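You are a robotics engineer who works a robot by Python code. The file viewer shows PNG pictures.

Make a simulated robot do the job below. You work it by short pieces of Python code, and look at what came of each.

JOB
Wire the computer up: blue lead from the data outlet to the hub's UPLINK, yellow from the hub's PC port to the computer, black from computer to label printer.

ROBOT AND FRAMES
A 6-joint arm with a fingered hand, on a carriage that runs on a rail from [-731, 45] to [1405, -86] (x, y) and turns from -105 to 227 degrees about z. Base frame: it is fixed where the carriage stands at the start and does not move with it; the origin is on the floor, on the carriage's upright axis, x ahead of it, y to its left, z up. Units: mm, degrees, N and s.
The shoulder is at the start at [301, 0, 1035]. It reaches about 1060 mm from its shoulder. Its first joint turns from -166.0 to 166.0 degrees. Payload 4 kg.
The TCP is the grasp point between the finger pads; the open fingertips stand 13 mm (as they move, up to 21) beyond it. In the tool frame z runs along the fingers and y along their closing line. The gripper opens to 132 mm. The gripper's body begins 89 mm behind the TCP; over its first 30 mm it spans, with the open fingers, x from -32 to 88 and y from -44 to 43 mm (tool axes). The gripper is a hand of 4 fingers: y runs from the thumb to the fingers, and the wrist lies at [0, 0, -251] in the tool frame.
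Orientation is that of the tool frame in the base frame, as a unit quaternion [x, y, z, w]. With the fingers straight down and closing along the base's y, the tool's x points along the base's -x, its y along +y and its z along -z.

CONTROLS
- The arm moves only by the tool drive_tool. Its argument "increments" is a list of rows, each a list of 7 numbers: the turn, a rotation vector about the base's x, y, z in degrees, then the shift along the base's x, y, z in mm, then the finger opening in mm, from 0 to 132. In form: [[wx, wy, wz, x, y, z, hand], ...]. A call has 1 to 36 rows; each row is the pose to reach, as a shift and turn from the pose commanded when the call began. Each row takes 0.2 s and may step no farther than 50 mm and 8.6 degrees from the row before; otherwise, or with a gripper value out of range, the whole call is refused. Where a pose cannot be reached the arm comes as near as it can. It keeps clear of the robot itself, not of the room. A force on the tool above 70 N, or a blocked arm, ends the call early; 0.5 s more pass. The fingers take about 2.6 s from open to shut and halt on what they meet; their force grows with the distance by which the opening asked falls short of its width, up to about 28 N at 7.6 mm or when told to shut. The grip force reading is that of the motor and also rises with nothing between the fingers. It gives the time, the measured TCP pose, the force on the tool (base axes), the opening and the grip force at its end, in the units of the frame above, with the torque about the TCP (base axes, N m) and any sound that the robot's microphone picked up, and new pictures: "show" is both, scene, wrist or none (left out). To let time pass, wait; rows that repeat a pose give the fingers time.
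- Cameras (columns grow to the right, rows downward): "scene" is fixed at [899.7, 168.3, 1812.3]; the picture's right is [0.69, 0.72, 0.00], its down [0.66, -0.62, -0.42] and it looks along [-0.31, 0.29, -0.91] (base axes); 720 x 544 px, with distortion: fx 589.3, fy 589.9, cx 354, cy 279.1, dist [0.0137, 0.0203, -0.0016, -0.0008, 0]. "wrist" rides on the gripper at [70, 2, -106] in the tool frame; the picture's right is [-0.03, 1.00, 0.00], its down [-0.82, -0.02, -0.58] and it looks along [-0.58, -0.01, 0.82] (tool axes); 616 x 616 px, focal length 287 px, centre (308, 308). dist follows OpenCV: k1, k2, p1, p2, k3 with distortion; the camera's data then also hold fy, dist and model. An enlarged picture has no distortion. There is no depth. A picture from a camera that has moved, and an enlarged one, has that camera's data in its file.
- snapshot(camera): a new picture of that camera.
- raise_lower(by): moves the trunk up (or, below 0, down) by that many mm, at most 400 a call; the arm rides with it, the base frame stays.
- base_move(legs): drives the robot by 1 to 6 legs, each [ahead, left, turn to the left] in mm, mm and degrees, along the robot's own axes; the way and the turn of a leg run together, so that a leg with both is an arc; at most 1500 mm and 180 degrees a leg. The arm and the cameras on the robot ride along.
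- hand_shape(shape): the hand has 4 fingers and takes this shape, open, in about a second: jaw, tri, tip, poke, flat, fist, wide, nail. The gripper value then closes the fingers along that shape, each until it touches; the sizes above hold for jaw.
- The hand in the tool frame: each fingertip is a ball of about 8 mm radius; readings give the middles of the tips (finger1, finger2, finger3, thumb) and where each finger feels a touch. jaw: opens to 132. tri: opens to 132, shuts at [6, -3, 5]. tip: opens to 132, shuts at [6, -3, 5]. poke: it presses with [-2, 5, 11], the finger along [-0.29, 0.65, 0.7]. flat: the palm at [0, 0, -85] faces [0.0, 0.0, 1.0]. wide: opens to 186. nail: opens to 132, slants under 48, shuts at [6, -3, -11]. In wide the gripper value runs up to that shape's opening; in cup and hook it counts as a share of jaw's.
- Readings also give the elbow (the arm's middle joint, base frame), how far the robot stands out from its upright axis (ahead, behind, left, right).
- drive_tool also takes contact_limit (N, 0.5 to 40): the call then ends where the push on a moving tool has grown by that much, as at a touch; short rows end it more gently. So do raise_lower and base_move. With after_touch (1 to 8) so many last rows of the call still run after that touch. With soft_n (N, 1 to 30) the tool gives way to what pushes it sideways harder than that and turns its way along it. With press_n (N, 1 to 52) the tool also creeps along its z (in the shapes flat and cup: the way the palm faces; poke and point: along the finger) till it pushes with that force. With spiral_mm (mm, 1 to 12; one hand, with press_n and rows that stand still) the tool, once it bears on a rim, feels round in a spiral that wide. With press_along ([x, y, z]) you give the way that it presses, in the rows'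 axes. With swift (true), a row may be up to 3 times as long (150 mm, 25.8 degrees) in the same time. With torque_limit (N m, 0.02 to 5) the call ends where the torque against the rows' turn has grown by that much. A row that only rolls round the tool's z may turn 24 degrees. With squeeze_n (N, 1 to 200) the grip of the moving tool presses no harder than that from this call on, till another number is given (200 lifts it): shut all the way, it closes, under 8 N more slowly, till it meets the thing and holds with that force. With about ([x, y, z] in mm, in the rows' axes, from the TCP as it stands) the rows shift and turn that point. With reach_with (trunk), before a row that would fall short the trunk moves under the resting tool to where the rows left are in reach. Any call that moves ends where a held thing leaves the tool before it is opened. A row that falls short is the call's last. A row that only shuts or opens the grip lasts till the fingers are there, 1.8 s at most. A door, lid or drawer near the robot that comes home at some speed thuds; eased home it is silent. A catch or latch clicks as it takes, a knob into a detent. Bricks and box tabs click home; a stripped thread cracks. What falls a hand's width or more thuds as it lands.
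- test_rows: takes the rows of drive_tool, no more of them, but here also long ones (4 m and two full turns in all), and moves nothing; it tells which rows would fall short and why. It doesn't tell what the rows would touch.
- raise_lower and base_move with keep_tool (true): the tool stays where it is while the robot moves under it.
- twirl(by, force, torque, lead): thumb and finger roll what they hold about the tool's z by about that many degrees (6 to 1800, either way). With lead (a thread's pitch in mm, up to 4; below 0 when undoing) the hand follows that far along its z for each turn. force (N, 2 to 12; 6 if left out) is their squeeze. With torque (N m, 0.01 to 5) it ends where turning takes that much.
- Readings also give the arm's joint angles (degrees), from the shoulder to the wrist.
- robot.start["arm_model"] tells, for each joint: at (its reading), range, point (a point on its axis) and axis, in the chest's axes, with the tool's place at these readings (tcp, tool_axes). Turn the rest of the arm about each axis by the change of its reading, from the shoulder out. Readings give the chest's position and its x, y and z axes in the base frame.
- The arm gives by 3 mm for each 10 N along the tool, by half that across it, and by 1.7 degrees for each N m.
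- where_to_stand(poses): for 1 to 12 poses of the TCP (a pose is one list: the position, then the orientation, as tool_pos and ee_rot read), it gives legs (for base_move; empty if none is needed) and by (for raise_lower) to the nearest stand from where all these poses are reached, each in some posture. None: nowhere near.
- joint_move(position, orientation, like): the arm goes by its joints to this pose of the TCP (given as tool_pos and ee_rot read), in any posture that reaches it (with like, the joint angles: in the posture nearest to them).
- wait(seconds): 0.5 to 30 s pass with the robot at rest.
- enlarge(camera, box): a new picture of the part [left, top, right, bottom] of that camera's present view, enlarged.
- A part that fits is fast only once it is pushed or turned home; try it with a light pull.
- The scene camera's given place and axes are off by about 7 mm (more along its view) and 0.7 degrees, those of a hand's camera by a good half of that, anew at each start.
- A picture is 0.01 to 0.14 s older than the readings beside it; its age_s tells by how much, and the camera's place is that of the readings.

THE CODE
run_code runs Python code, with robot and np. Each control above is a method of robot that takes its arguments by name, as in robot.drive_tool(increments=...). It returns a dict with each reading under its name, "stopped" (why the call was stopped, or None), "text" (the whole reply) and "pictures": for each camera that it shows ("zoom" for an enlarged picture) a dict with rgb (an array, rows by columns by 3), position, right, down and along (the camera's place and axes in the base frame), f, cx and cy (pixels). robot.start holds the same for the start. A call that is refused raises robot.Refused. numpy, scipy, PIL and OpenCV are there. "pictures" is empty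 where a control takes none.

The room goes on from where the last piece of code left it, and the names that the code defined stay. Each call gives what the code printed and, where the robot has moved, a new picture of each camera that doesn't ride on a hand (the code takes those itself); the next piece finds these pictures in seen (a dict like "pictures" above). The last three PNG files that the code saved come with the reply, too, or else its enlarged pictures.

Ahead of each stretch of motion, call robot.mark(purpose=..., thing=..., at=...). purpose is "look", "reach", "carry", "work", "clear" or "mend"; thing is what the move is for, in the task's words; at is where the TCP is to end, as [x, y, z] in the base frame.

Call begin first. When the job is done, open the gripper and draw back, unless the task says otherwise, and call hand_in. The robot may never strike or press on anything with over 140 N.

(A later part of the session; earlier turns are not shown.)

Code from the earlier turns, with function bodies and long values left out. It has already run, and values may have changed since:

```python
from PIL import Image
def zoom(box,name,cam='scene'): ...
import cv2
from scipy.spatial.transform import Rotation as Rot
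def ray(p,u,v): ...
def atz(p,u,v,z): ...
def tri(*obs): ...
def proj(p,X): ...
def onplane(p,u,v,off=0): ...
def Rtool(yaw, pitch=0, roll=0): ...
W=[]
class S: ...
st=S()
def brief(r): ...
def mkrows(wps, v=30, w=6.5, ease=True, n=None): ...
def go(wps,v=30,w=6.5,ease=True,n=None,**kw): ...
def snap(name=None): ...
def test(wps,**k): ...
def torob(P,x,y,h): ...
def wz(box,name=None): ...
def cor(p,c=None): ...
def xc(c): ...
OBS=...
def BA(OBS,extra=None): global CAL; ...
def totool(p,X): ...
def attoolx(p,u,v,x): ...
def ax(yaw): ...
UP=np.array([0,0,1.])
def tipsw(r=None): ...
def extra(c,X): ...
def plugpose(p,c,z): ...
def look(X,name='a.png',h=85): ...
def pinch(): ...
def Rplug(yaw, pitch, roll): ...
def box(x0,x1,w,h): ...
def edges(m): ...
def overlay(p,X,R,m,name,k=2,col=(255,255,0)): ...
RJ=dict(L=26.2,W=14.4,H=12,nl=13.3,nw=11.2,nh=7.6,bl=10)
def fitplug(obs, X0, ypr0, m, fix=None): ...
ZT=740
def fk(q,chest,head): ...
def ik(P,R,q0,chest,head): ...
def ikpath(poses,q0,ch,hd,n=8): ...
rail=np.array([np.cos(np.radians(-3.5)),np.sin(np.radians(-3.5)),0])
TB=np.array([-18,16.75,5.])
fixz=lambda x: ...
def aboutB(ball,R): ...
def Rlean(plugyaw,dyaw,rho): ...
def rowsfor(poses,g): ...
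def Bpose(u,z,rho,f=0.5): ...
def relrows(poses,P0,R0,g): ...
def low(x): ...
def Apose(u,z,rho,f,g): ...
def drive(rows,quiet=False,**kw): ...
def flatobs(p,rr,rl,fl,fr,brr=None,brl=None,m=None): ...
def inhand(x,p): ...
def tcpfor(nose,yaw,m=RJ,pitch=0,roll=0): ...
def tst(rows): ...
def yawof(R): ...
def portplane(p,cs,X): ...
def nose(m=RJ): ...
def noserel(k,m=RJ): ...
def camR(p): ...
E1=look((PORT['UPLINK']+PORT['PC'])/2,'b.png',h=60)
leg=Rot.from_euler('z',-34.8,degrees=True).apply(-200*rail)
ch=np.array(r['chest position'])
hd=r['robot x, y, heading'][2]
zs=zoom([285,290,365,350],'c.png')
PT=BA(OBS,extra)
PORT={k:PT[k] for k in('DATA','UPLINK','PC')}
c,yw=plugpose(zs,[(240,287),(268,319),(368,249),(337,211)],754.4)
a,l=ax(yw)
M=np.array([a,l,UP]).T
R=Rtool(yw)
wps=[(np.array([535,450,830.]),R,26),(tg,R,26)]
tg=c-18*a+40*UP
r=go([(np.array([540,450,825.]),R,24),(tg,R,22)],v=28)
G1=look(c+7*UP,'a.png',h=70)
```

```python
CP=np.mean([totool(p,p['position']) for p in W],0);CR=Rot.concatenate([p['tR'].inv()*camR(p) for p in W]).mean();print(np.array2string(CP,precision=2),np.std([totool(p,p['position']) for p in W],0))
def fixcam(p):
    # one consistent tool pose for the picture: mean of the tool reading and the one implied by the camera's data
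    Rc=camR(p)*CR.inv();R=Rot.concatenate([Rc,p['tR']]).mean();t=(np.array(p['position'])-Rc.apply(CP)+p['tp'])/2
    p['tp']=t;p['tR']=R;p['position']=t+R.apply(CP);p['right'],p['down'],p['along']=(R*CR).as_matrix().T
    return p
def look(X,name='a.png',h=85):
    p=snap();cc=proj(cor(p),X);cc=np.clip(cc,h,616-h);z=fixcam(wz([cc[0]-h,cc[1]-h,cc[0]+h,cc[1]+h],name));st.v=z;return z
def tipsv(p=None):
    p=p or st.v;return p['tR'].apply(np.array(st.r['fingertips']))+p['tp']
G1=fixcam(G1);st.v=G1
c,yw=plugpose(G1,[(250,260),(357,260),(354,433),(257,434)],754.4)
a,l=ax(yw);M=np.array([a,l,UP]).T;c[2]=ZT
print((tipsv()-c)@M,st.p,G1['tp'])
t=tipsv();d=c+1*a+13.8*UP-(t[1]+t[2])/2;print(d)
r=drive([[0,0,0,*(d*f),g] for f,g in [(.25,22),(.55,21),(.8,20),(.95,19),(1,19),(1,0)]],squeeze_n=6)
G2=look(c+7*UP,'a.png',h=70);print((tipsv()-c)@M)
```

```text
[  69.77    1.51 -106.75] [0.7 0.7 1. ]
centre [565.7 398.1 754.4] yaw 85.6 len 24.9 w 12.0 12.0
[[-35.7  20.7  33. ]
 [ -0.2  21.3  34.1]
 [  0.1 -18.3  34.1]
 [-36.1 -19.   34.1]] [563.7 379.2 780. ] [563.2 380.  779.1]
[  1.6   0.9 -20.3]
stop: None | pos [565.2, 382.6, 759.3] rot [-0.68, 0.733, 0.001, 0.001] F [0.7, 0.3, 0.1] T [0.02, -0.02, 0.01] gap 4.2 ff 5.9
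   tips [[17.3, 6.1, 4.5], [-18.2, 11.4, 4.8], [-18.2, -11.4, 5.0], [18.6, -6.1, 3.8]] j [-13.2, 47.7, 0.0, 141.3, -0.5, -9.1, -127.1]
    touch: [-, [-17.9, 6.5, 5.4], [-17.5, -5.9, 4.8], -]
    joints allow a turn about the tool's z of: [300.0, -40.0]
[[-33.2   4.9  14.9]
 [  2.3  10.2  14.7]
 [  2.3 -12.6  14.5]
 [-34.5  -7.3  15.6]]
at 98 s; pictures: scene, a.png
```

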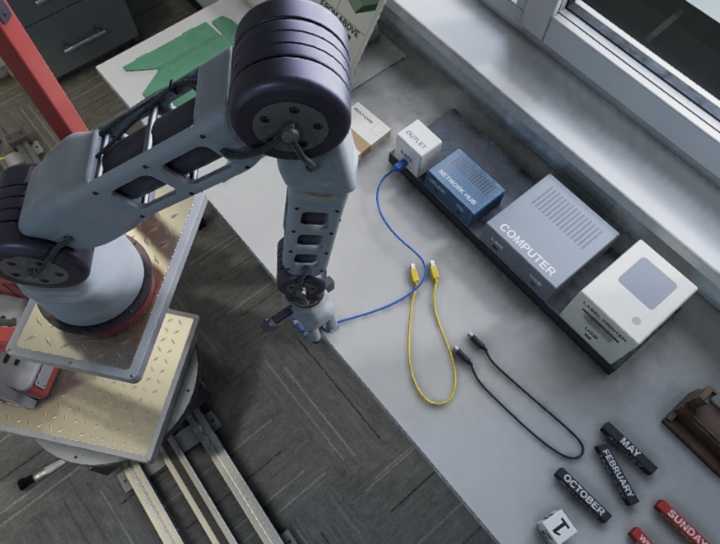

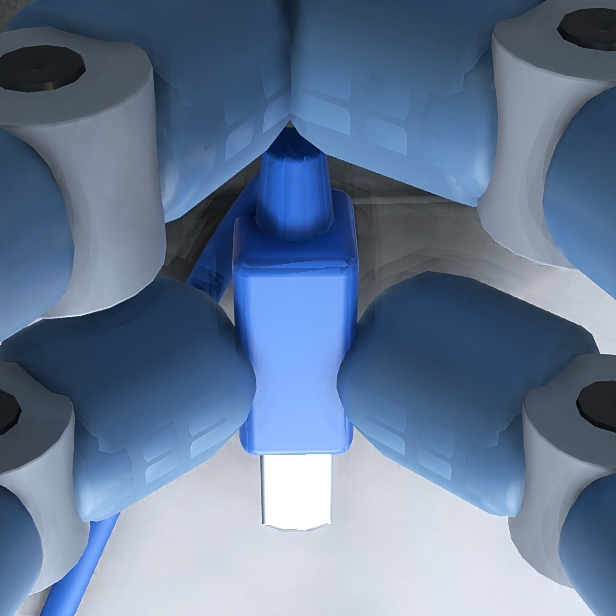

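```python
z0=st.p[2]
wps=[(st.p+[-2,3,16],Rtool(86),0),(np.array([505,425,z0+42]),Rtool(104),0),(np.array([465,490,z0+42]),Rtool(112),0),(np.array([462,540,z0+14]),Rtool(108),0)]
t_=tst(mkrows(wps,v=18,w=5));print(t_)
if t_.startswith('every'):
    robot.mark(purpose='carry',thing='blue lead, second plug, away from the edge',at=[462,540,z0])
    r=go(wps,v=18,w=5)
    p=snap('a.png');zs2=zoom([290,170,460,350],'b.png')
```

```text
every row is in reach
stop: None | pos [462.6, 540.3, 773.8] rot [0.81, -0.586, 0.002, 0.002] F [0.5, 0.2, 0.5] T [0.04, 0.0, -0.02] gap 3.8 ff 6.0
   tips [[17.9, 5.0, 3.8], [-18.2, 11.4, 4.8], [-18.2, -11.4, 5.0], [17.9, -6.6, 3.7]] j [-39.5, 46.7, 0.0, 127.3, -1.4, 6.4, -122.5]
    touch: [-, [-18.0, 6.4, 5.5], [-18.3, -6.2, 4.5], -]
    joints allow a turn about the tool's z of: [300.0, -50.0]
at 102 s; pictures: scene, a.png, b.png
```

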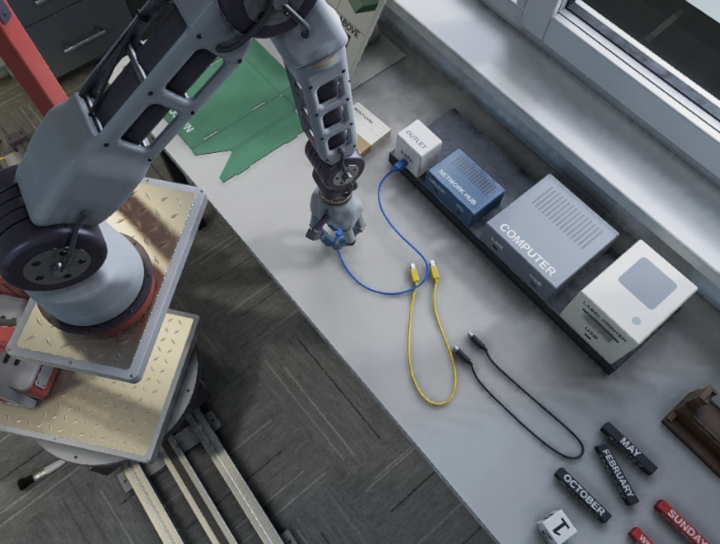

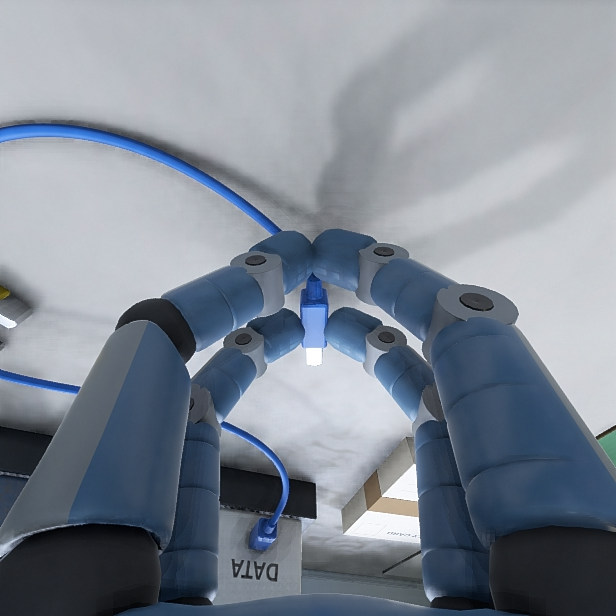

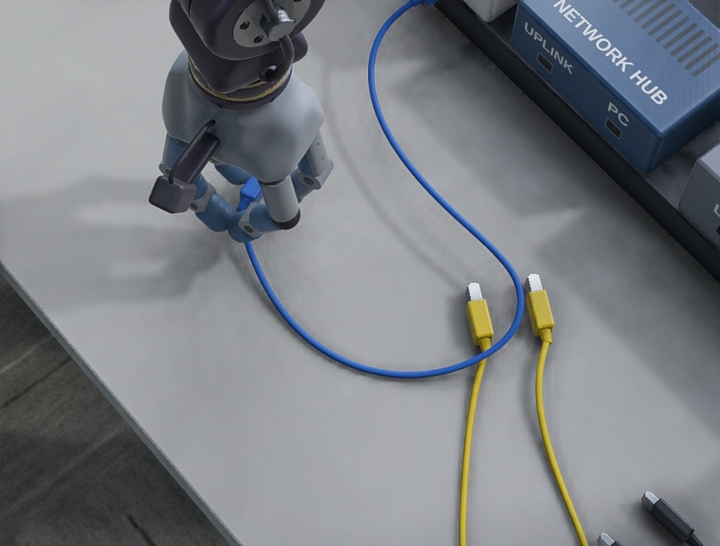

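```python
pin=(tipsw()[1]+tipsw()[2])/2
R=Rtool(132);tg=np.array([470,570,0.])-R.apply([-18.2,0,0]);tg[2]=z0+0.3
r=go([(tg+6*UP,R,0),(tg,R,0)],v=6,w=5,quiet=True);print(r['wrist_force'])
r=drive([[0,0,0,0,0,0,17.5]]*2)
c0=np.array([470,570,747.])
G3=look(c0,'a.png',h=70)
```

```text
[0.3, -0.3, 0.0]
stop: None | pos [483.4, 556.3, 760.0] rot [0.914, -0.406, 0.0, 0.001] F [-0.1, -0.2, -0.7] T [0.02, 0.01, 0.01] gap 18.8 ff 0.1
   tips [[18.2, 16.2, 5.5], [-17.7, 16.8, 5.3], [-18.3, -17.0, 4.1], [17.5, -16.1, 5.2]] j [-37.5, 49.3, 0.0, 123.3, 0.3, 7.5, -150.1]
    mean force: [-0.27, 0.12, -0.28]
    joints allow a turn about the tool's z of: [320.0, -20.0]
at 105 s; pictures: scene, a.png
```

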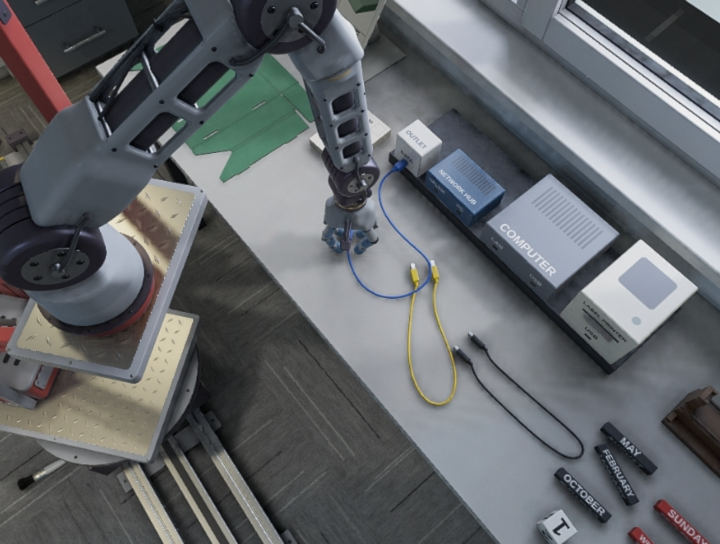

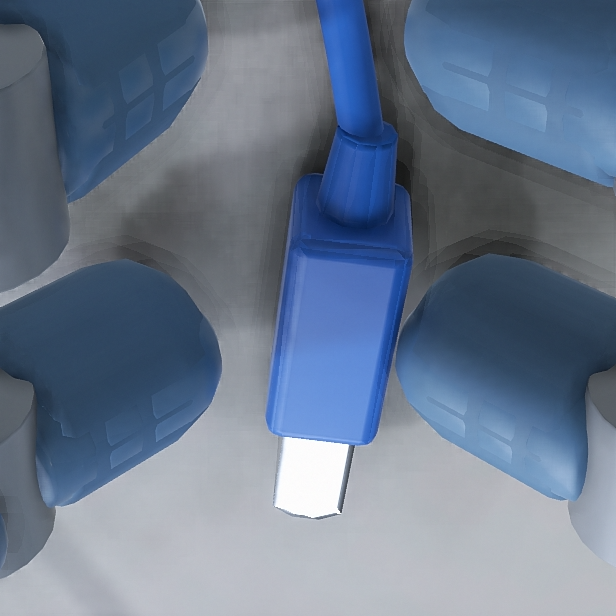

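```python
c,yw=plugpose(G3,[(297,247),(412,254),(374,444),(268,434)],754.4)
a,l=ax(yw);M=np.array([a,l,UP]).T;c[2]=ZT
print((tipsv()-c)@M)
DY=0
def Bpose(u,z,rho,f=-2.5,hw=6):
    R=Rlean(yw,DY,rho);return (c+f*a+(hw+u)*l+z*UP-R.apply([-17.7,16.8,5.0]),R)
for DY in (0,-5):
    ikpath([Bpose(2.6,21,19),Bpose(10,18,14),Bpose(14,13,6),Bpose(15,13,0)],st.r['joint angles'],ch,hd,n=4)
```

```text
centre [468.7 567.8 754.4] yaw 124.7 len 25.8 w 11.5 11.9
[[-37.9   8.2  14.5]
 [ -2.4  13.5  14.7]
 [  2.6 -19.9  15.8]
 [-33.  -23.7  14.8]]
[ -31.2   54.   110.6   18.2   33.1 -165.3] err 0.0 wrist [554.8 602.9 998. ] j5 0.0 18.0 j7 -165.0 -150.0
[ -32.9   52.2  115.2   18.    25.5 -163.9] err 0.0 wrist [ 531.4  586.7 1002.7] j5 18.0 18.0 j7 -165.0 -164.0
[ -35.7   50.5  120.9   14.7   14.  -158.5] err 0.0 wrist [ 499.5  564.6 1006.2] j5 15.0 18.0 j7 -164.0 -158.0
[ -37.8   49.3  124.7    0.     6.  -141.8] err 0.0 wrist [ 476.7  548.9 1009.4] j5 0.0 15.0 j7 -158.0 -142.0
[ -31.1   53.8  111.    18.3   32.8 -160.4] err 0.0 wrist [554.4 600.9 998.5] j5 0.0 18.0 j7 -161.0 -150.0
[ -32.9   52.1  115.6   18.1   25.2 -159. ] err 0.0 wrist [ 530.9  584.7 1003.1] j5 18.0 18.0 j7 -160.0 -159.0
[ -35.6   50.4  121.2   15.    13.7 -153.8] err 0.0 wrist [ 499.   562.6 1006.4] j5 15.0 18.0 j7 -159.0 -154.0
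[ -37.8   49.2  125.1    0.     5.7 -136.8] err 0.0 wrist [ 476.2  546.8 1009.4] j5 0.0 15.0 j7 -154.0 -137.0
at 105 s; pictures: none, as the robot has not moved
```

```python
DY=-2
def sync(p=None):
    p=p or st.v;st.p=p['tp'].copy();st.R=p['tR']
sync()
robot.mark(purpose='work',thing='blue lead, second plug: roll it onto its wide side',at=list(Bpose(14,13,0)[0]))
rows=rowsfor([Bpose(*q) for q in [(8,17,3),(7.6,19.5,7),(6.3,22,11.5),(4.5,23.3,16),(3,23.5,18.6),(2.7,23.3,19)]],17.5)
r=drive(rows,quiet=True);print(r['joint angles'])
G4=look(c+10*UP,'a.png',h=60);print((tipsv()-c)@M)
```

```text
Traceback (most recent call last):
  File "code73", line 7, in <module>
    r=drive(rows,quiet=True);print(r['joint angles'])
  File "code50", line 3, in drive
    r=robot.drive_tool(increments=rows,**kw);st.r=r
Refused: row 1 steps farther than a row can; nothing moved
at 105 s; pictures: scene
```

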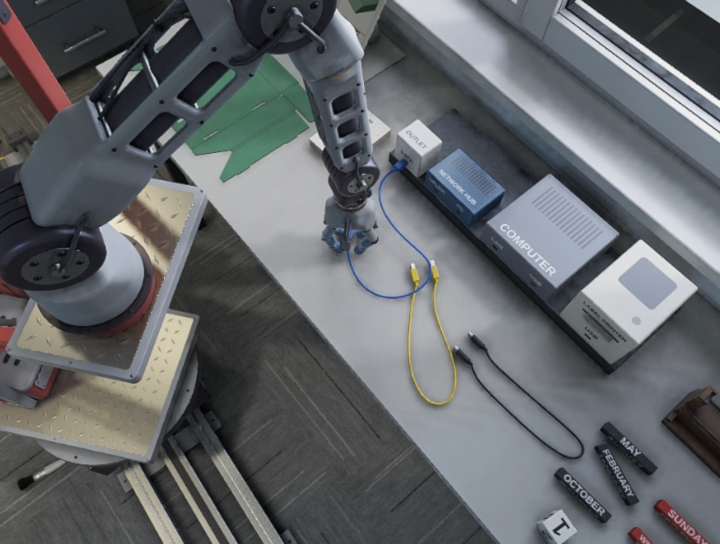

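```python
poses=[]
for q,DY in zip([(8,17,3),(7.6,19.5,7),(6.3,22,11.5),(4.5,23.3,16),(3,23.5,18.6),(2.7,23.3,19)],(6,4.5,3,1.5,.3,0)): poses.append(Bpose(*q))
r=drive(rowsfor(poses,17.5),quiet=True);print(r['joint angles'])
G4=look(c+10*UP,'a.png',h=60);print((tipsv()-c)@M)
```

```text
[-31.5, 53.7, 0.0, 110.7, 17.7, 33.2, -164.8]
[[-37.3   8.8  21.6]
 [ -1.4   9.4  21.9]
 [ -0.7 -22.9  12.1]
 [-37.1 -22.5  11.1]]
at 106 s; pictures: scene, a.png
```

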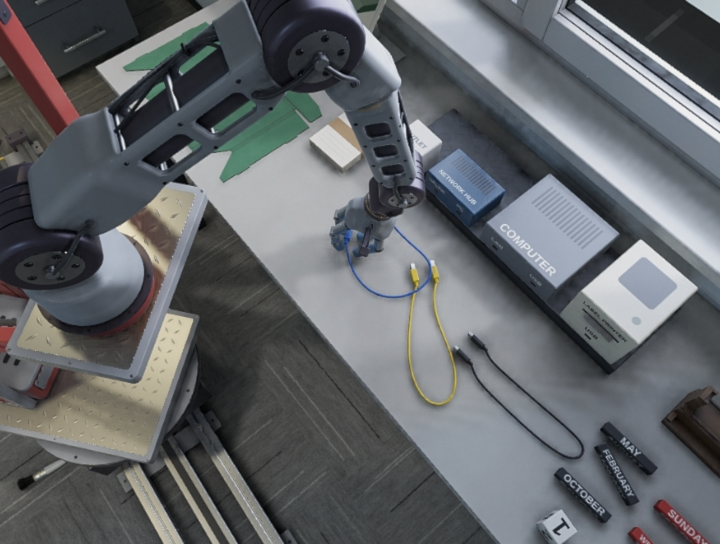

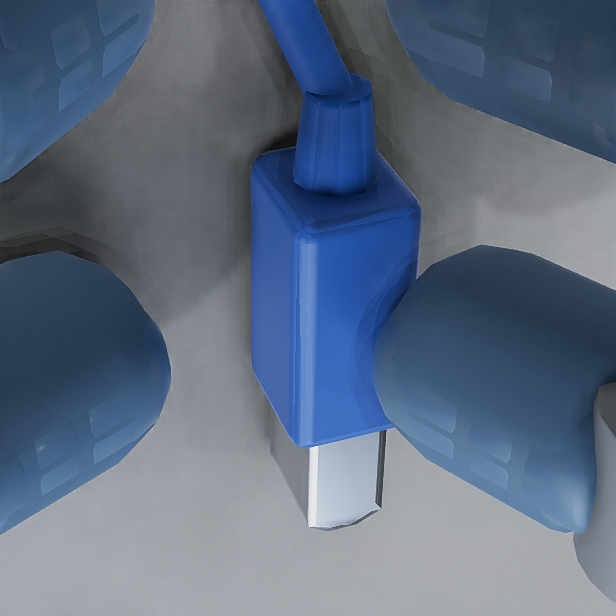

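```python
def upobs(p,rr,rl,fl,fr,brr=None,bfr=None,m=None):
    m=m or RJ;L,Wd,H=m['L']/2-.45,m['W']/2-.45,m['H']/2-.45
    o=[(p,(-L,Wd,H),rr),(p,(-L,Wd,-H),rl),(p,(L,Wd,-H),fl),(p,(L,Wd,H),fr),(p,(-L,-Wd,H),brr),(p,(L,-Wd,H),bfr)]
    return [q for q in o if q[2] is not None]
x=fitplug(upobs(G4,(302,230),(420,205),None,(300,446),(252,160),(253,368)),c+7*UP,[yw,0,90],RJ,lambda x:[(x[2]-(ZT+7.2))*3,x[4]*.5,(x[5]-90)*.3])
c=np.array([x[0],x[1],ZT]);print((tipsv()-c)@M)
overlay(G4,x[:3],Rplug(*x[3:]),RJ,'a.png',1)
```

```text
fit [466.  566.7 747.2 124.    1.1  89.1] cost 1.1
[[-37.9   6.   21.6]
 [ -2.    6.6  21.9]
 [ -1.3 -25.8  12.1]
 [-37.7 -25.3  11.1]]
at 106 s; pictures: a.png
```

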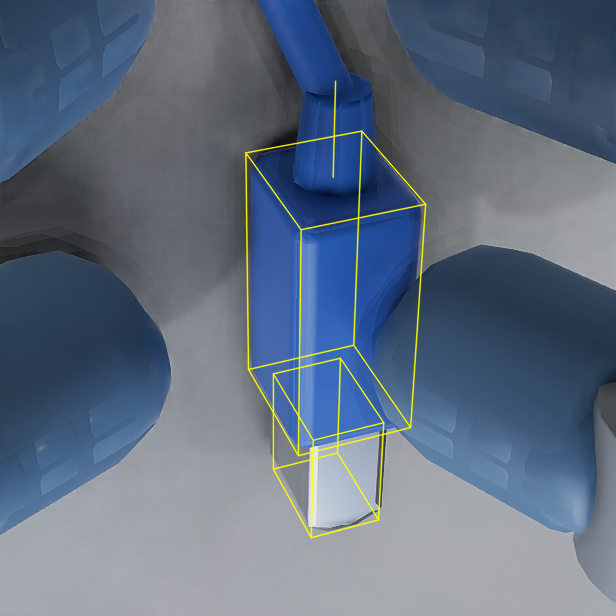

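```python
r=drive([[0,0,0,*(1.0*l),17.5],[0,0,0,*(1.8*l-.4*UP),17.5]]+[[0,0,0,*(1.8*l-.8*UP),17.5]]*3,press_n=2.5,press_along=[0,0,-1])
print((tipsw()-c)@M)
```

```text
stop: None | pos [485.4, 555.3, 760.3] rot [0.874, -0.457, -0.075, 0.146] F [-0.7, -0.5, 4.1] T [0.01, 0.08, -0.02] gap 18.8 ff 0.0
   tips [[18.2, 16.2, 5.5], [-17.7, 16.8, 5.3], [-18.3, -17.0, 4.1], [18.1, -16.8, 5.3]] j [-31.6, 53.8, 0.0, 111.0, 18.1, 32.8, -165.1]
    mean force: [0.07, -0.35, 3.02]
    touch: [-, [-18.4, 13.4, 10.7], -, -]
    joints allow a turn about the tool's z of: [330.0, 0.0]
[[-38.6   7.6  20.4]
 [ -2.8   8.2  20.7]
 [ -2.1 -24.2  10.9]
 [-38.5 -23.7   9.9]]
at 108 s; pictures: scene
```

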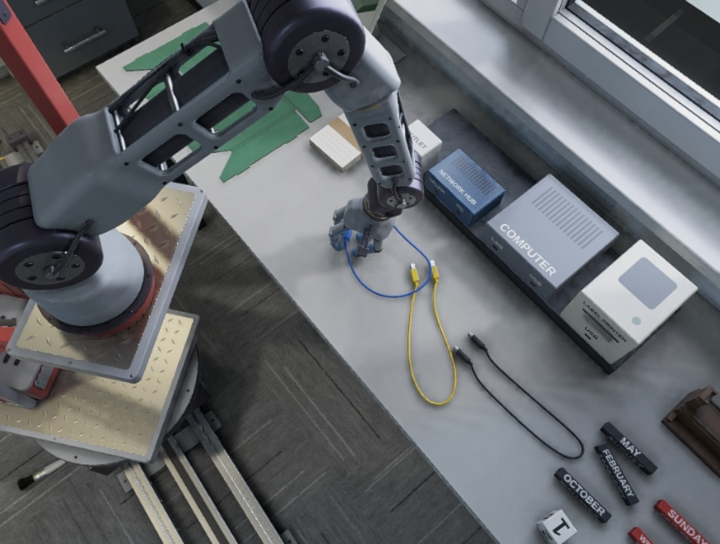

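```python
P0,R0=Bpose(2.2,20.7,19)
path=[(3.5,20.6,18.3),(4.8,20.4,17.5),(6.1,20.1,16.7),(7.4,19.6,15.6),(8.7,19,14.3),(10,18.2,12.8),(11.2,17.3,11),(12.4,16.3,9.2),(13.5,15.3,7.4),(14.5,14.3,5.6),(15.3,13.4,4)]
r=drive(relrows([Bpose(*q) for q in path],P0,R0,17.5),press_n=2,press_along=[0,0,-1])
G5=look(c+8*UP+7*l,'a.png',h=65);print((tipsv()-c)@M)
```

```text
stop: None | pos [474.4, 549.2, 757.3] rot [0.885, -0.464, -0.015, 0.032] F [0.9, -0.4, 1.0] T [0.02, -0.02, -0.01] gap 18.3 ff 0.1
   tips [[18.2, 16.2, 5.5], [-18.3, 16.3, 5.6], [-18.3, -17.0, 4.1], [18.1, -16.8, 5.3]] j [-36.9, 49.9, 0.0, 122.5, 11.7, 11.3, -154.4]
    joints allow a turn about the tool's z of: [330.0, -20.0]
[[-38.   20.4  12.8]
 [ -1.5  20.5  12.5]
 [ -1.5 -12.8  11.7]
 [-37.9 -12.5  10.6]]
at 111 s; pictures: scene, a.png
```

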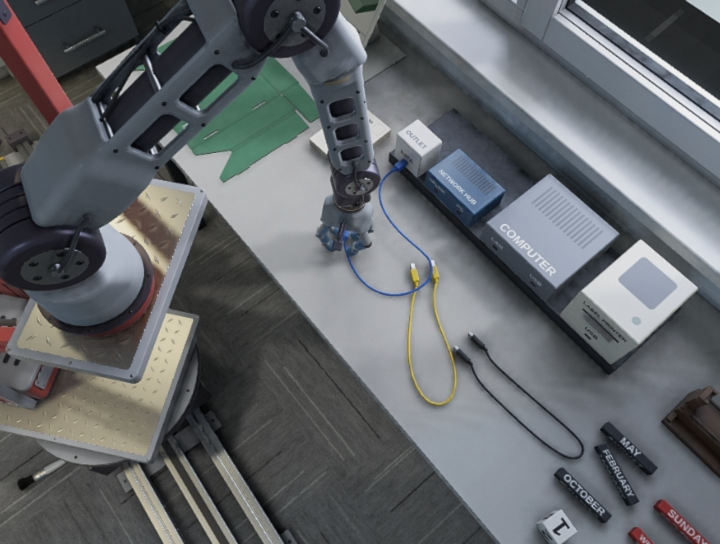

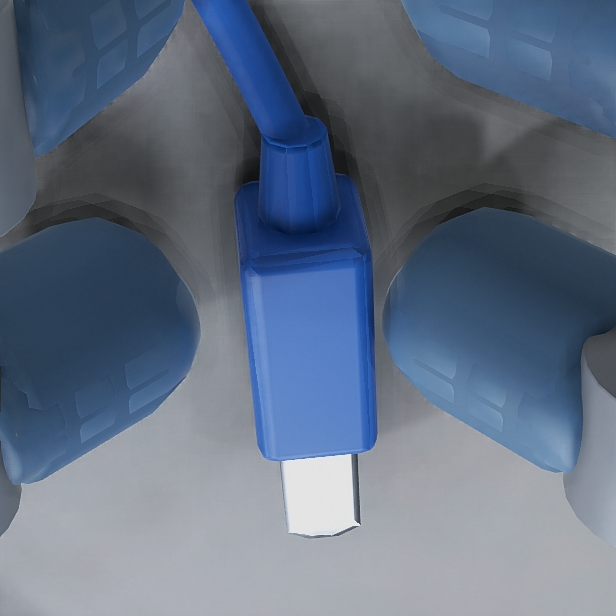

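```python
x=fitplug(upobs(G5,(245,268),(371,255),(375,450),(262,459),(236,186)),c+7*UP+6*l,[yw,0,90],RJ,lambda x:[(x[2]-(ZT+7.2))*3,x[4]*.5])
c=np.array([x[0],x[1],ZT]);yw=x[3];a,l=ax(yw);M=np.array([a,l,UP]).T;print((tipsv()-c)@M)
sync();poses=[]
for q,DY in zip([(8.8,15.5,5),(8.4,18.5,8),(7,21.5,12),(5.2,23.2,16),(3.9,23.3,19),(3.6,22.8,19.5)],(-3,)*6): poses.append(Bpose(*q))
robot.mark(purpose='mend',thing='blue lead, second plug: roll it onto its wide side',at=list(Bpose(14,13,0)[0]))
r=drive(rowsfor(poses,17.5),quiet=True);print(r['joint angles'])
G6=look(c+10*UP,'a.png',h=60);print((tipsv()-c)@M)
```

```text
fit [459.9 565.4 747.3 127.2  -0.5  88.7] cost 3.9
[[-39.7  16.4  12.8]
 [ -3.2  14.9  12.5]
 [ -4.7 -18.4  11.7]
 [-41.1 -16.5  10.6]]
[-32.3, 53.5, 0.0, 111.6, 17.8, 33.0, -163.5]
[[-38.6  11.6  22.7]
 [ -2.2   9.9  22.1]
 [ -3.9 -22.   12.4]
 [-40.3 -19.6  12. ]]
at 112 s; pictures: scene, a.png
```

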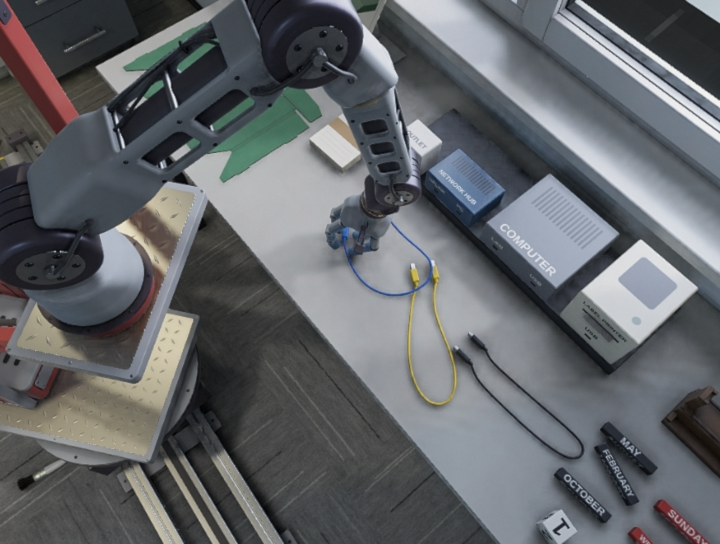

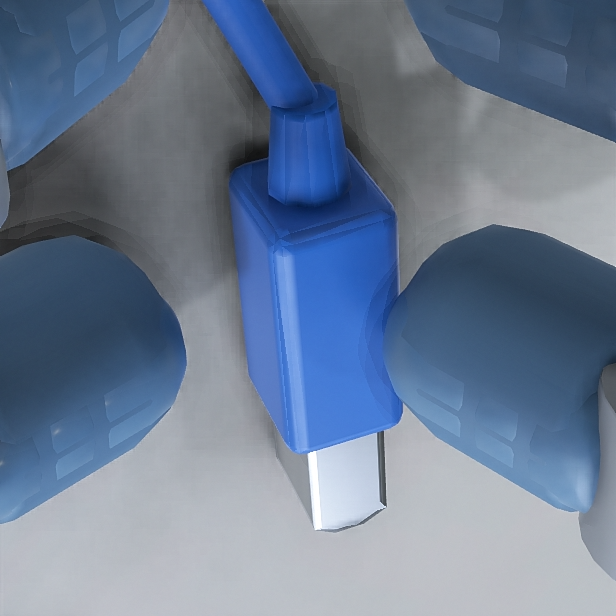

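```python
r=drive([[0,0,0,*(-.5*l-.5*UP),17.5]]+[[0,0,0,*(-.7*l-.9*UP),17.5]]*3,press_n=2,press_along=[0,0,-1])
P0,R0=Bpose(2.6,20.8,19.5)
path=[(3.8,20.7,18.8),(5,20.5,18.2),(6.3,20.2,17.6),(7.5,19.9,17)]
r=drive(relrows([Bpose(*q) for q in path],P0,R0,17.5),press_n=2.5,press_along=[0,0,-1])
G7=look(c+9*UP+3*l,'a.png',h=60);print((tipsv()-c)@M)
```

```text
stop: None | pos [478.8, 552.2, 761.4] rot [0.871, -0.461, -0.071, 0.152] F [-0.6, -0.2, 0.1] T [0.0, 0.02, -0.01] gap 19.3 ff 0.0
   tips [[18.2, 16.2, 5.5], [-17.4, 17.2, 5.0], [-18.3, -17.0, 4.1], [18.1, -16.8, 5.3]] j [-32.3, 53.8, 0.0, 111.5, 18.0, 32.8, -163.7]
    mean force: [-0.5, 0.12, 1.51]
    touch: [-, [-18.5, 12.1, 9.6], -, -]
    joints allow a turn about the tool's z of: [330.0, -10.0]
stop: None | pos [476.2, 549.6, 758.1] rot [0.874, -0.463, -0.064, 0.132] F [-0.1, 0.1, 3.3] T [0.01, -0.08, 0.01] gap 17.2 ff 0.0
   tips [[18.2, 16.2, 5.5], [-18.1, 16.4, 5.8], [-18.3, -17.0, 4.1], [18.5, -16.0, 4.4]] j [-33.1, 53.0, 0.0, 113.9, 18.3, 28.8, -163.5]
    touch: [-, -, [-23.3, -16.2, 13.6], [16.7, -18.2, 14.1]]
    joints allow a turn about the tool's z of: [330.0, -10.0]
[[-39.5  14.8  17.4]
 [ -3.2  13.2  16.8]
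 [ -4.7 -19.2   8.8]
 [-41.4 -16.3   9.1]]
at 114 s; pictures: scene, a.png
```

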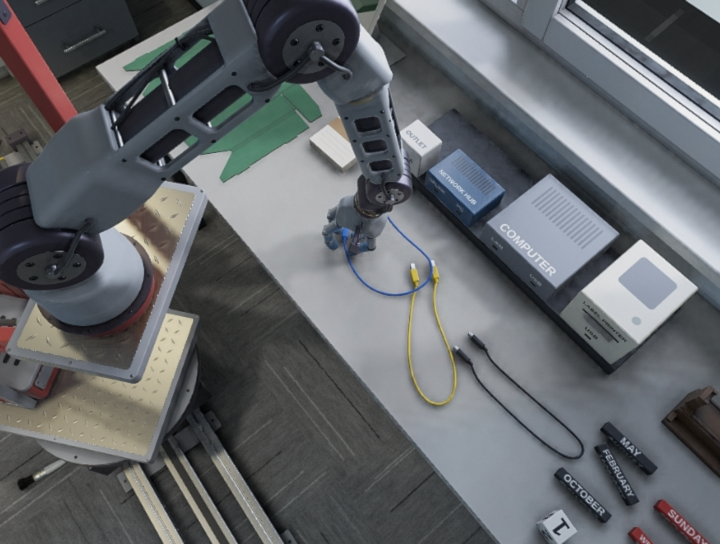

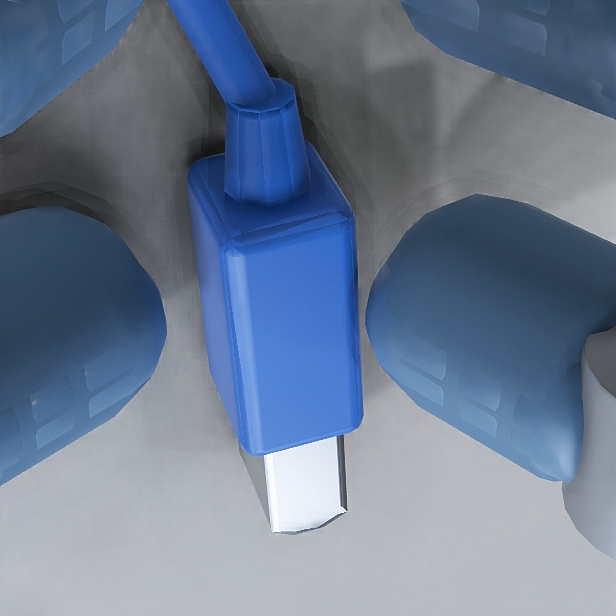

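```python
x=fitplug(upobs(G7,(231,246),(352,218),(362,424),(248,454),(189,166),(212,390)),c+7*UP,[yw,0,90],RJ,lambda x:[(x[2]-(ZT+7.2))*3,x[4]*.5])
c=np.array([x[0],x[1],ZT]);yw=x[3];a,l=ax(yw);M=np.array([a,l,UP]).T;print((tipsv()-c)@M)
def Bpose(u,z,rho,f=-2.5,hw=6,tb=None):
    R=Rlean(yw,DY,rho);return (c+f*a+(hw+u)*l+z*UP-R.apply(TB if tb is None else tb),R)
sync();DY=-5;TB=np.array([-18,16.4,5.2])
rows=rowsfor([Bpose(*q) for q in [(7.6,19.5,17.5),(6.2,22.3,19),(4.6,24,20.5)]],17.5)
TB=np.array([-18,14.8,5.2])
rows+=rowsfor([Bpose(*q) for q in [(2.8,24.3,21),(1.8,24,21.5),(1.6,23.6,21.5),(1.6,23.6,21.5)]],13.5)
r=drive(rows)
G8=look(c+10*UP,'a.png',h=60);print((tipsv()-c)@M)
```

```text
fit [460.1 565.4 747.  127.    2.3  88.3] cost 19.0
[[-39.4  14.8  17.4]
 [ -3.1  13.4  16.8]
 [ -4.5 -19.1   8.8]
 [-41.2 -16.3   9.1]]
stop: None | pos [477.6, 553.0, 764.9] rot [0.859, -0.477, -0.072, 0.17] F [0.3, 0.8, 0.3] T [0.0, 0.02, 0.02] gap 12.7 ff 0.2
   tips [[18.4, 14.0, 5.1], [-17.7, 15.4, 5.1], [-17.9, -13.7, 5.0], [17.3, -15.1, 5.2]] j [-32.0, 54.1, 0.0, 110.2, 17.5, 35.9, -161.1]
    joints allow a turn about the tool's z of: [330.0, -10.0]
[[-38.2  10.2  25.4]
 [ -2.1   8.6  24.5]
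 [ -4.5 -18.5  14. ]
 [-39.7 -16.9  14.7]]
at 116 s; pictures: scene, a.png
```

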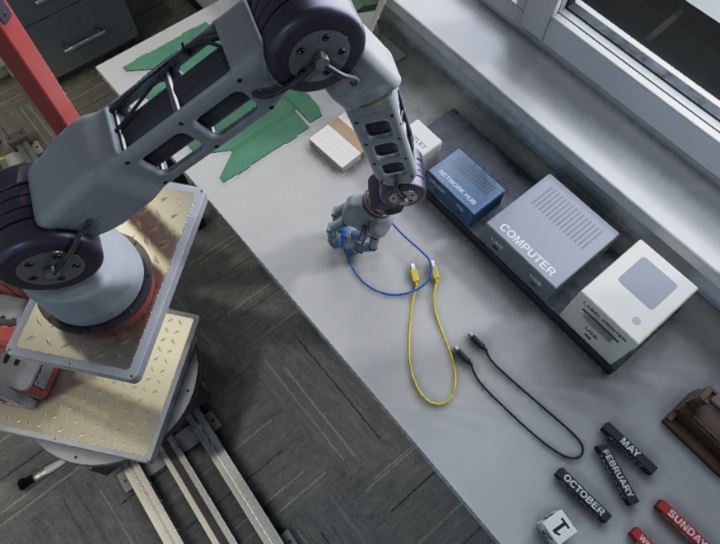

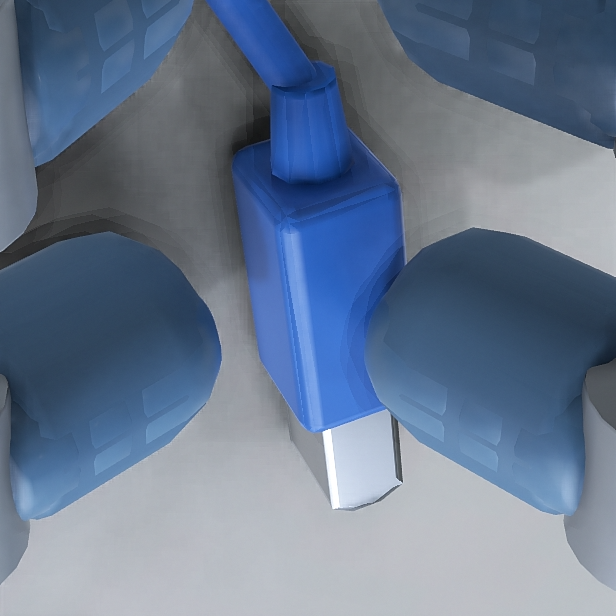

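```python
ob=upobs(G8,(283,220),(402,186),None,(313,431),(234,155),(260,356))
x=fitplug(ob,c+7*UP,[yw,0,90],RJ,lambda x:[x[4]*.5,(x[5]-90)*.5])
print((tipsv()[1]-x[:3])@M)
x=fitplug(ob,c+7*UP,[yw,0,90],RJ,lambda x:[(x[2]-(ZT+7.2))*3,x[4]*.5,(x[5]-90)*.5])
print((tipsv()[1]-x[:3])@M)
im=overlay(G8,x[:3],Rplug(*x[3:]),RJ,None,1);q=cor(G8)
for t in tipsv():
    u=proj(q,t);rr=8*q['f']/((t-q['position'])@q['along']);cv2.circle(im,tuple(int(v) for v in u),int(rr),(255,0,0),1)
Image.fromarray(im).save('a.png')
print(G7['tR'].apply([[-23.3,-16.2,13.6],[16.7,-18.2,14.1]])+G7['tp'],st.p,G8['tp'])
```

```text
fit [458.4 563.6 748.  127.    0.4  89.7] cost 2.0
[-1.7  6.1 16.5]
fit [457.9 563.9 747.2 126.8   0.6  89.6] cost 2.2
[-2.3  5.9 17.3]
[[472.4 575.3 739.8]
 [496.4 543.2 739.2]] [478.4 551.9 763.6] [477.7 552.2 764.3]
at 116 s; pictures: a.png
```

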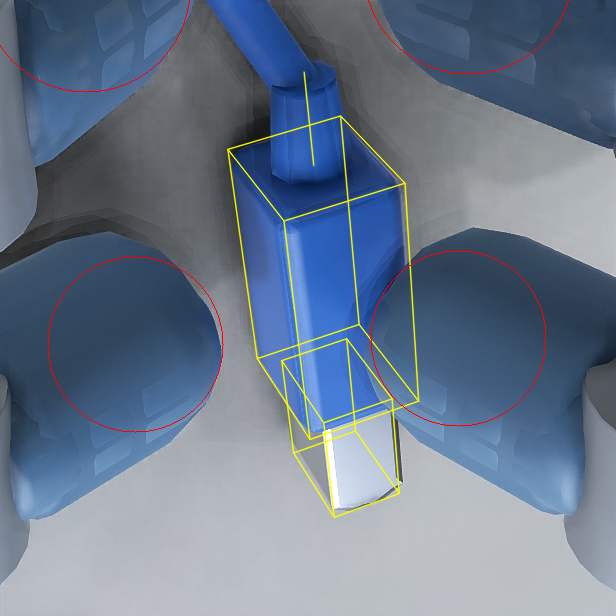

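```python
c=np.array([x[0],x[1],ZT]);TB=np.array(st.r['fingertips'][1]);sync()
r=drive(rowsfor([Bpose(*q) for q in [(.7,23.2,21.5),(1.3,21.8,21.2),(1.3,20.6,21),(1.3,19.9,20.5),(1.3,19.9,20.5)]],13.5))
G9=look(c+10*UP,'a.png',h=60);print((tipsv()-c)@M)
```

```text
stop: None | pos [475.9, 550.1, 761.7] rot [0.86, -0.476, -0.078, 0.166] F [-0.3, -0.7, 5.9] T [0.02, 0.12, 0.01] gap 13.6 ff 0.0
   tips [[17.9, 14.6, 4.8], [-18.8, 16.5, 4.9], [-17.9, -13.7, 5.0], [17.3, -15.1, 5.2]] j [-31.9, 54.3, 0.0, 110.7, 18.8, 34.9, -162.7]
    touch: [-, [-19.3, 13.1, 11.0], -, -]
    joints allow a turn about the tool's z of: [330.0, -10.0]
[[-38.2  10.   22.3]
 [ -1.5   8.9  22. ]
 [ -4.9 -19.1  11.1]
 [-40.1 -17.5  11.2]]
at 117 s; pictures: scene, a.png
```

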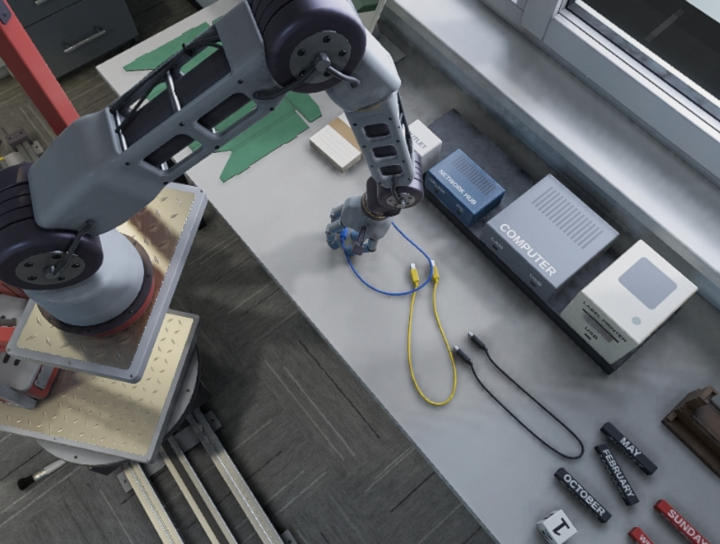

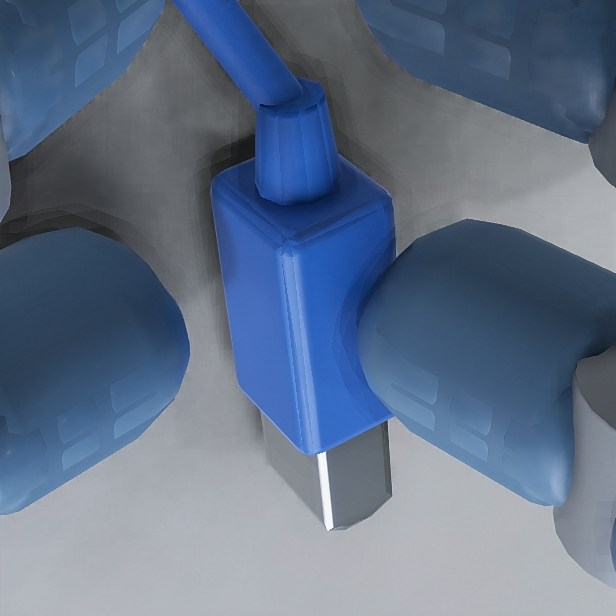

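```python
r=drive(rowsfor([Bpose(*q) for q in [(2.7,20.1,20.3),(4.2,19.9,19.8),(5.6,19.5,19.2),(7,19,18.3),(8.5,18.4,17.2)]],13.5))
G10=look(c+9*UP+4*l,'a.png',h=60);print((tipsv()-c)@M)
```

```text
stop: None | pos [469.9, 545.7, 761.1] rot [0.866, -0.477, -0.065, 0.138] F [-0.3, -0.1, 4.2] T [0.03, 0.01, 0.01] gap 13.2 ff 0.1
   tips [[17.9, 14.6, 4.8], [-18.2, 13.2, 5.1], [-18.3, -14.8, 4.6], [17.3, -15.1, 5.2]] j [-33.2, 52.8, 0.0, 114.5, 19.3, 29.1, -162.4]
    touch: [-, [-19.2, 10.4, 8.8], -, -]
    joints allow a turn about the tool's z of: [330.0, -10.0]
[[-38.7  18.4  20.3]
 [ -2.8  14.3  18.9]
 [ -5.  -12.5  10.9]
 [-40.5  -9.7  10.9]]
at 119 s; pictures: scene, a.png
```

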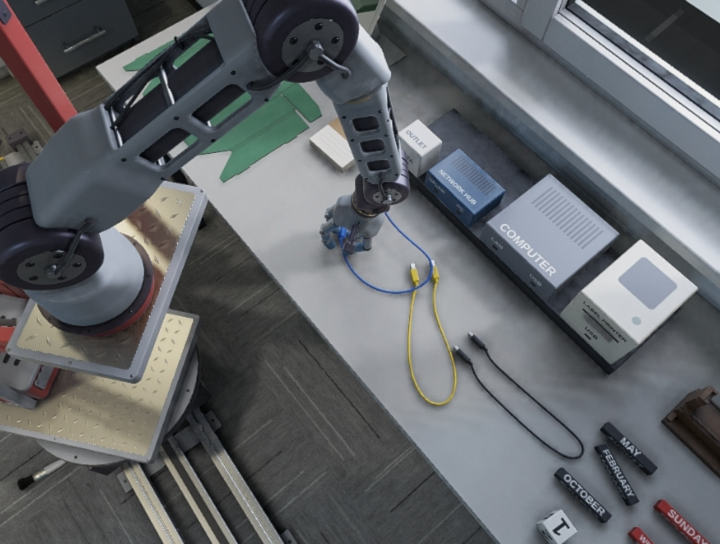

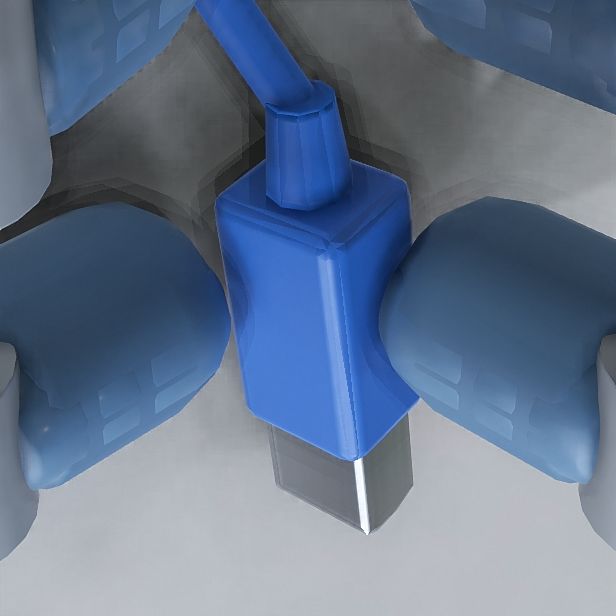

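```python
r=drive(rowsfor([Bpose(*q) for q in [(9.7,17.7,16),(10.9,17,14.6),(12,16.2,13.2),(13,15.4,11.6),(14,14.6,10),(15,13.7,8.3)]],13.5))
G11=look(c+9*UP+7*l,'a.png',h=60);print((tipsv()-c)@M)
```

```text
stop: None | pos [465.8, 542.2, 758.4] rot [0.873, -0.482, -0.033, 0.066] F [-0.8, -0.5, 3.3] T [0.03, -0.03, 0.01] gap 13.4 ff 0.1
   tips [[17.9, 14.6, 4.8], [-18.6, 14.7, 6.6], [-18.3, -14.8, 4.6], [18.9, -15.0, 5.2]] j [-36.2, 50.3, 0.0, 121.2, 18.6, 16.1, -159.4]
    touch: [-, [-19.3, 7.8, 7.6], [-17.9, -8.5, 4.8], -]
    joints allow a turn about the tool's z of: [330.0, -10.0]
[[-38.   23.7  15.6]
 [ -1.6  21.   13.6]
 [ -4.4  -8.3  11.2]
 [-41.5  -5.4  10.8]]
at 121 s; pictures: scene, a.png
```

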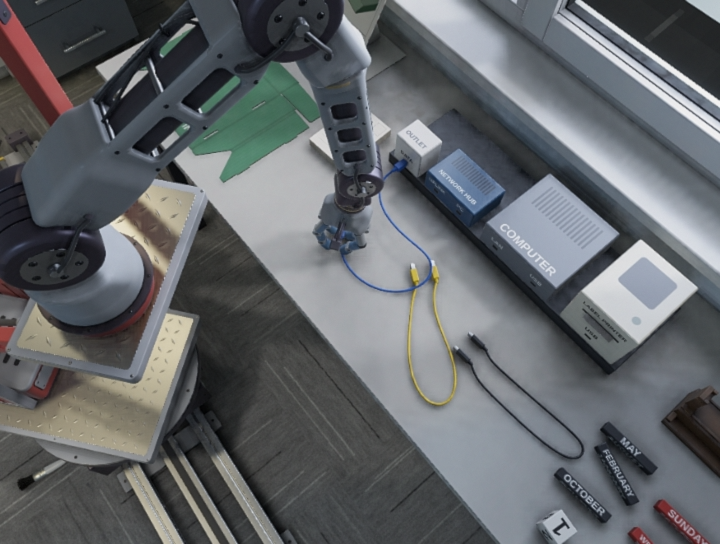

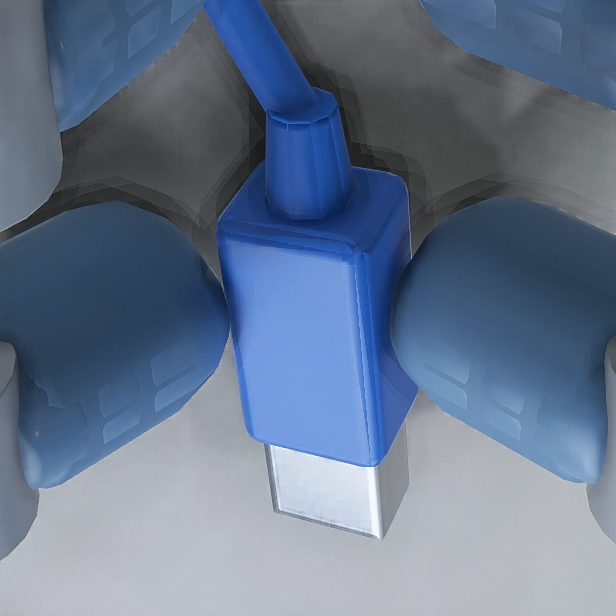

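```python
r=drive(rowsfor([Bpose(*q) for q in [(16,12.8,6.6),(17,11.9,4.9),(18,11,3.2),(19,10.2,1.6),(20,9.5,0.3),(21,9.2,0)]],13.5))
G12=look(c+7*UP+10*l,'a.png',h=60);print((tipsv()-c)@M)
```

```text
stop: None | pos [461.5, 539.0, 756.1] rot [0.876, -0.482, -0.002, -0.003] F [3.7, 3.1, 7.9] T [-0.04, -0.24, 0.12] gap 14.3 ff 0.0
   tips [[17.9, 14.6, 4.8], [-17.6, 14.7, 4.0], [-18.3, -14.8, 4.6], [18.3, -16.2, 4.6]] j [-39.5, 49.1, 0.0, 127.2, 3.0, 3.3, -140.8]
    touch: [-, [-18.9, 7.7, 6.8], [-17.6, -8.4, 3.4], -]
    joints allow a turn about the tool's z of: [320.0, -40.0]
[[-38.8  28.3  10.8]
 [ -3.4  25.5  11.8]
 [ -5.1  -4.   11.3]
 [-41.7  -2.4  11.1]]
at 122 s; pictures: scene, a.png
```

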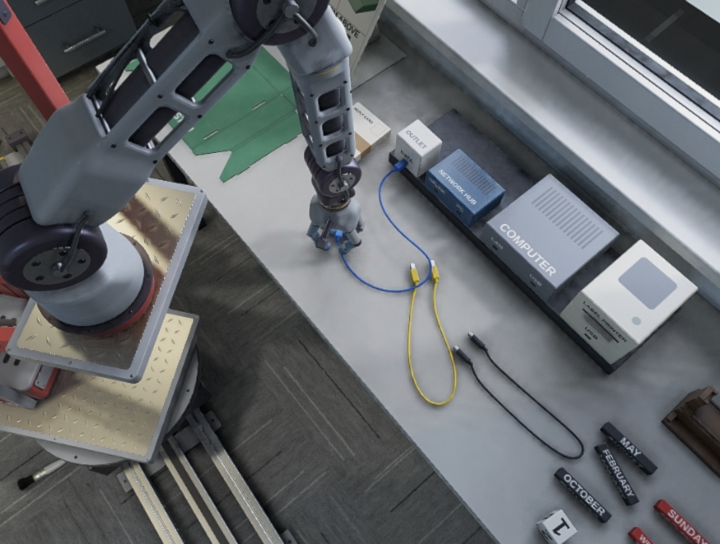

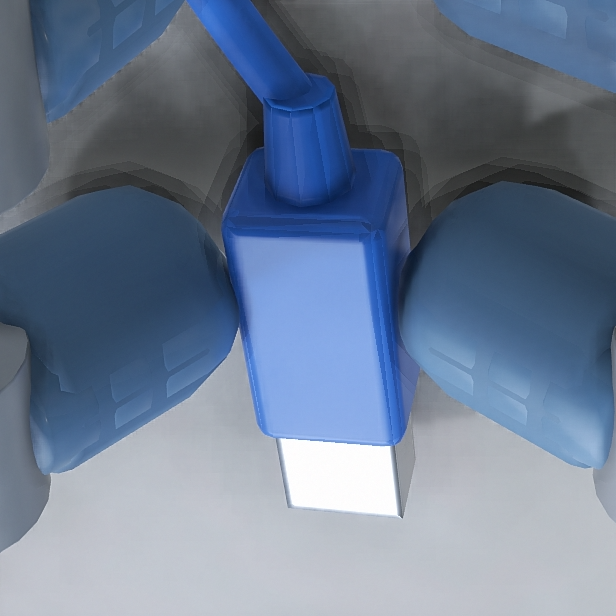

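```python
r=drive(rowsfor([Bpose(*q) for q in [(22,8.7,0),(23,8.2,0),(24,7.8,0),(25,7.5,0),(25.5,7.3,0)]],13.5))
G13=look(c+7*UP+13*l,'a.png',h=60);print((tipsv()-c)@M)
```

```text
stop: None | pos [459.2, 535.2, 754.9] rot [0.876, -0.482, -0.002, -0.004] F [4.7, 3.1, 13.5] T [-0.06, -0.4, 0.16] gap 14.3 ff 0.0
   tips [[17.9, 14.6, 4.8], [-17.6, 14.7, 4.0], [-18.0, -13.7, 4.8], [18.7, -15.7, 5.0]] j [-39.9, 49.2, 0.0, 127.7, 1.9, 2.6, -139.4]
    touch: [-, [-18.9, 7.4, 4.7], [-18.2, -7.5, 4.6], -]
    joints allow a turn about the tool's z of: [330.0, -40.0]
[[-39.1  32.7   9.8]
 [ -3.7  29.9  10.8]
 [ -5.6   1.6  10.2]
 [-42.3   2.5   9.7]]
at 125 s; pictures: scene, a.png
```

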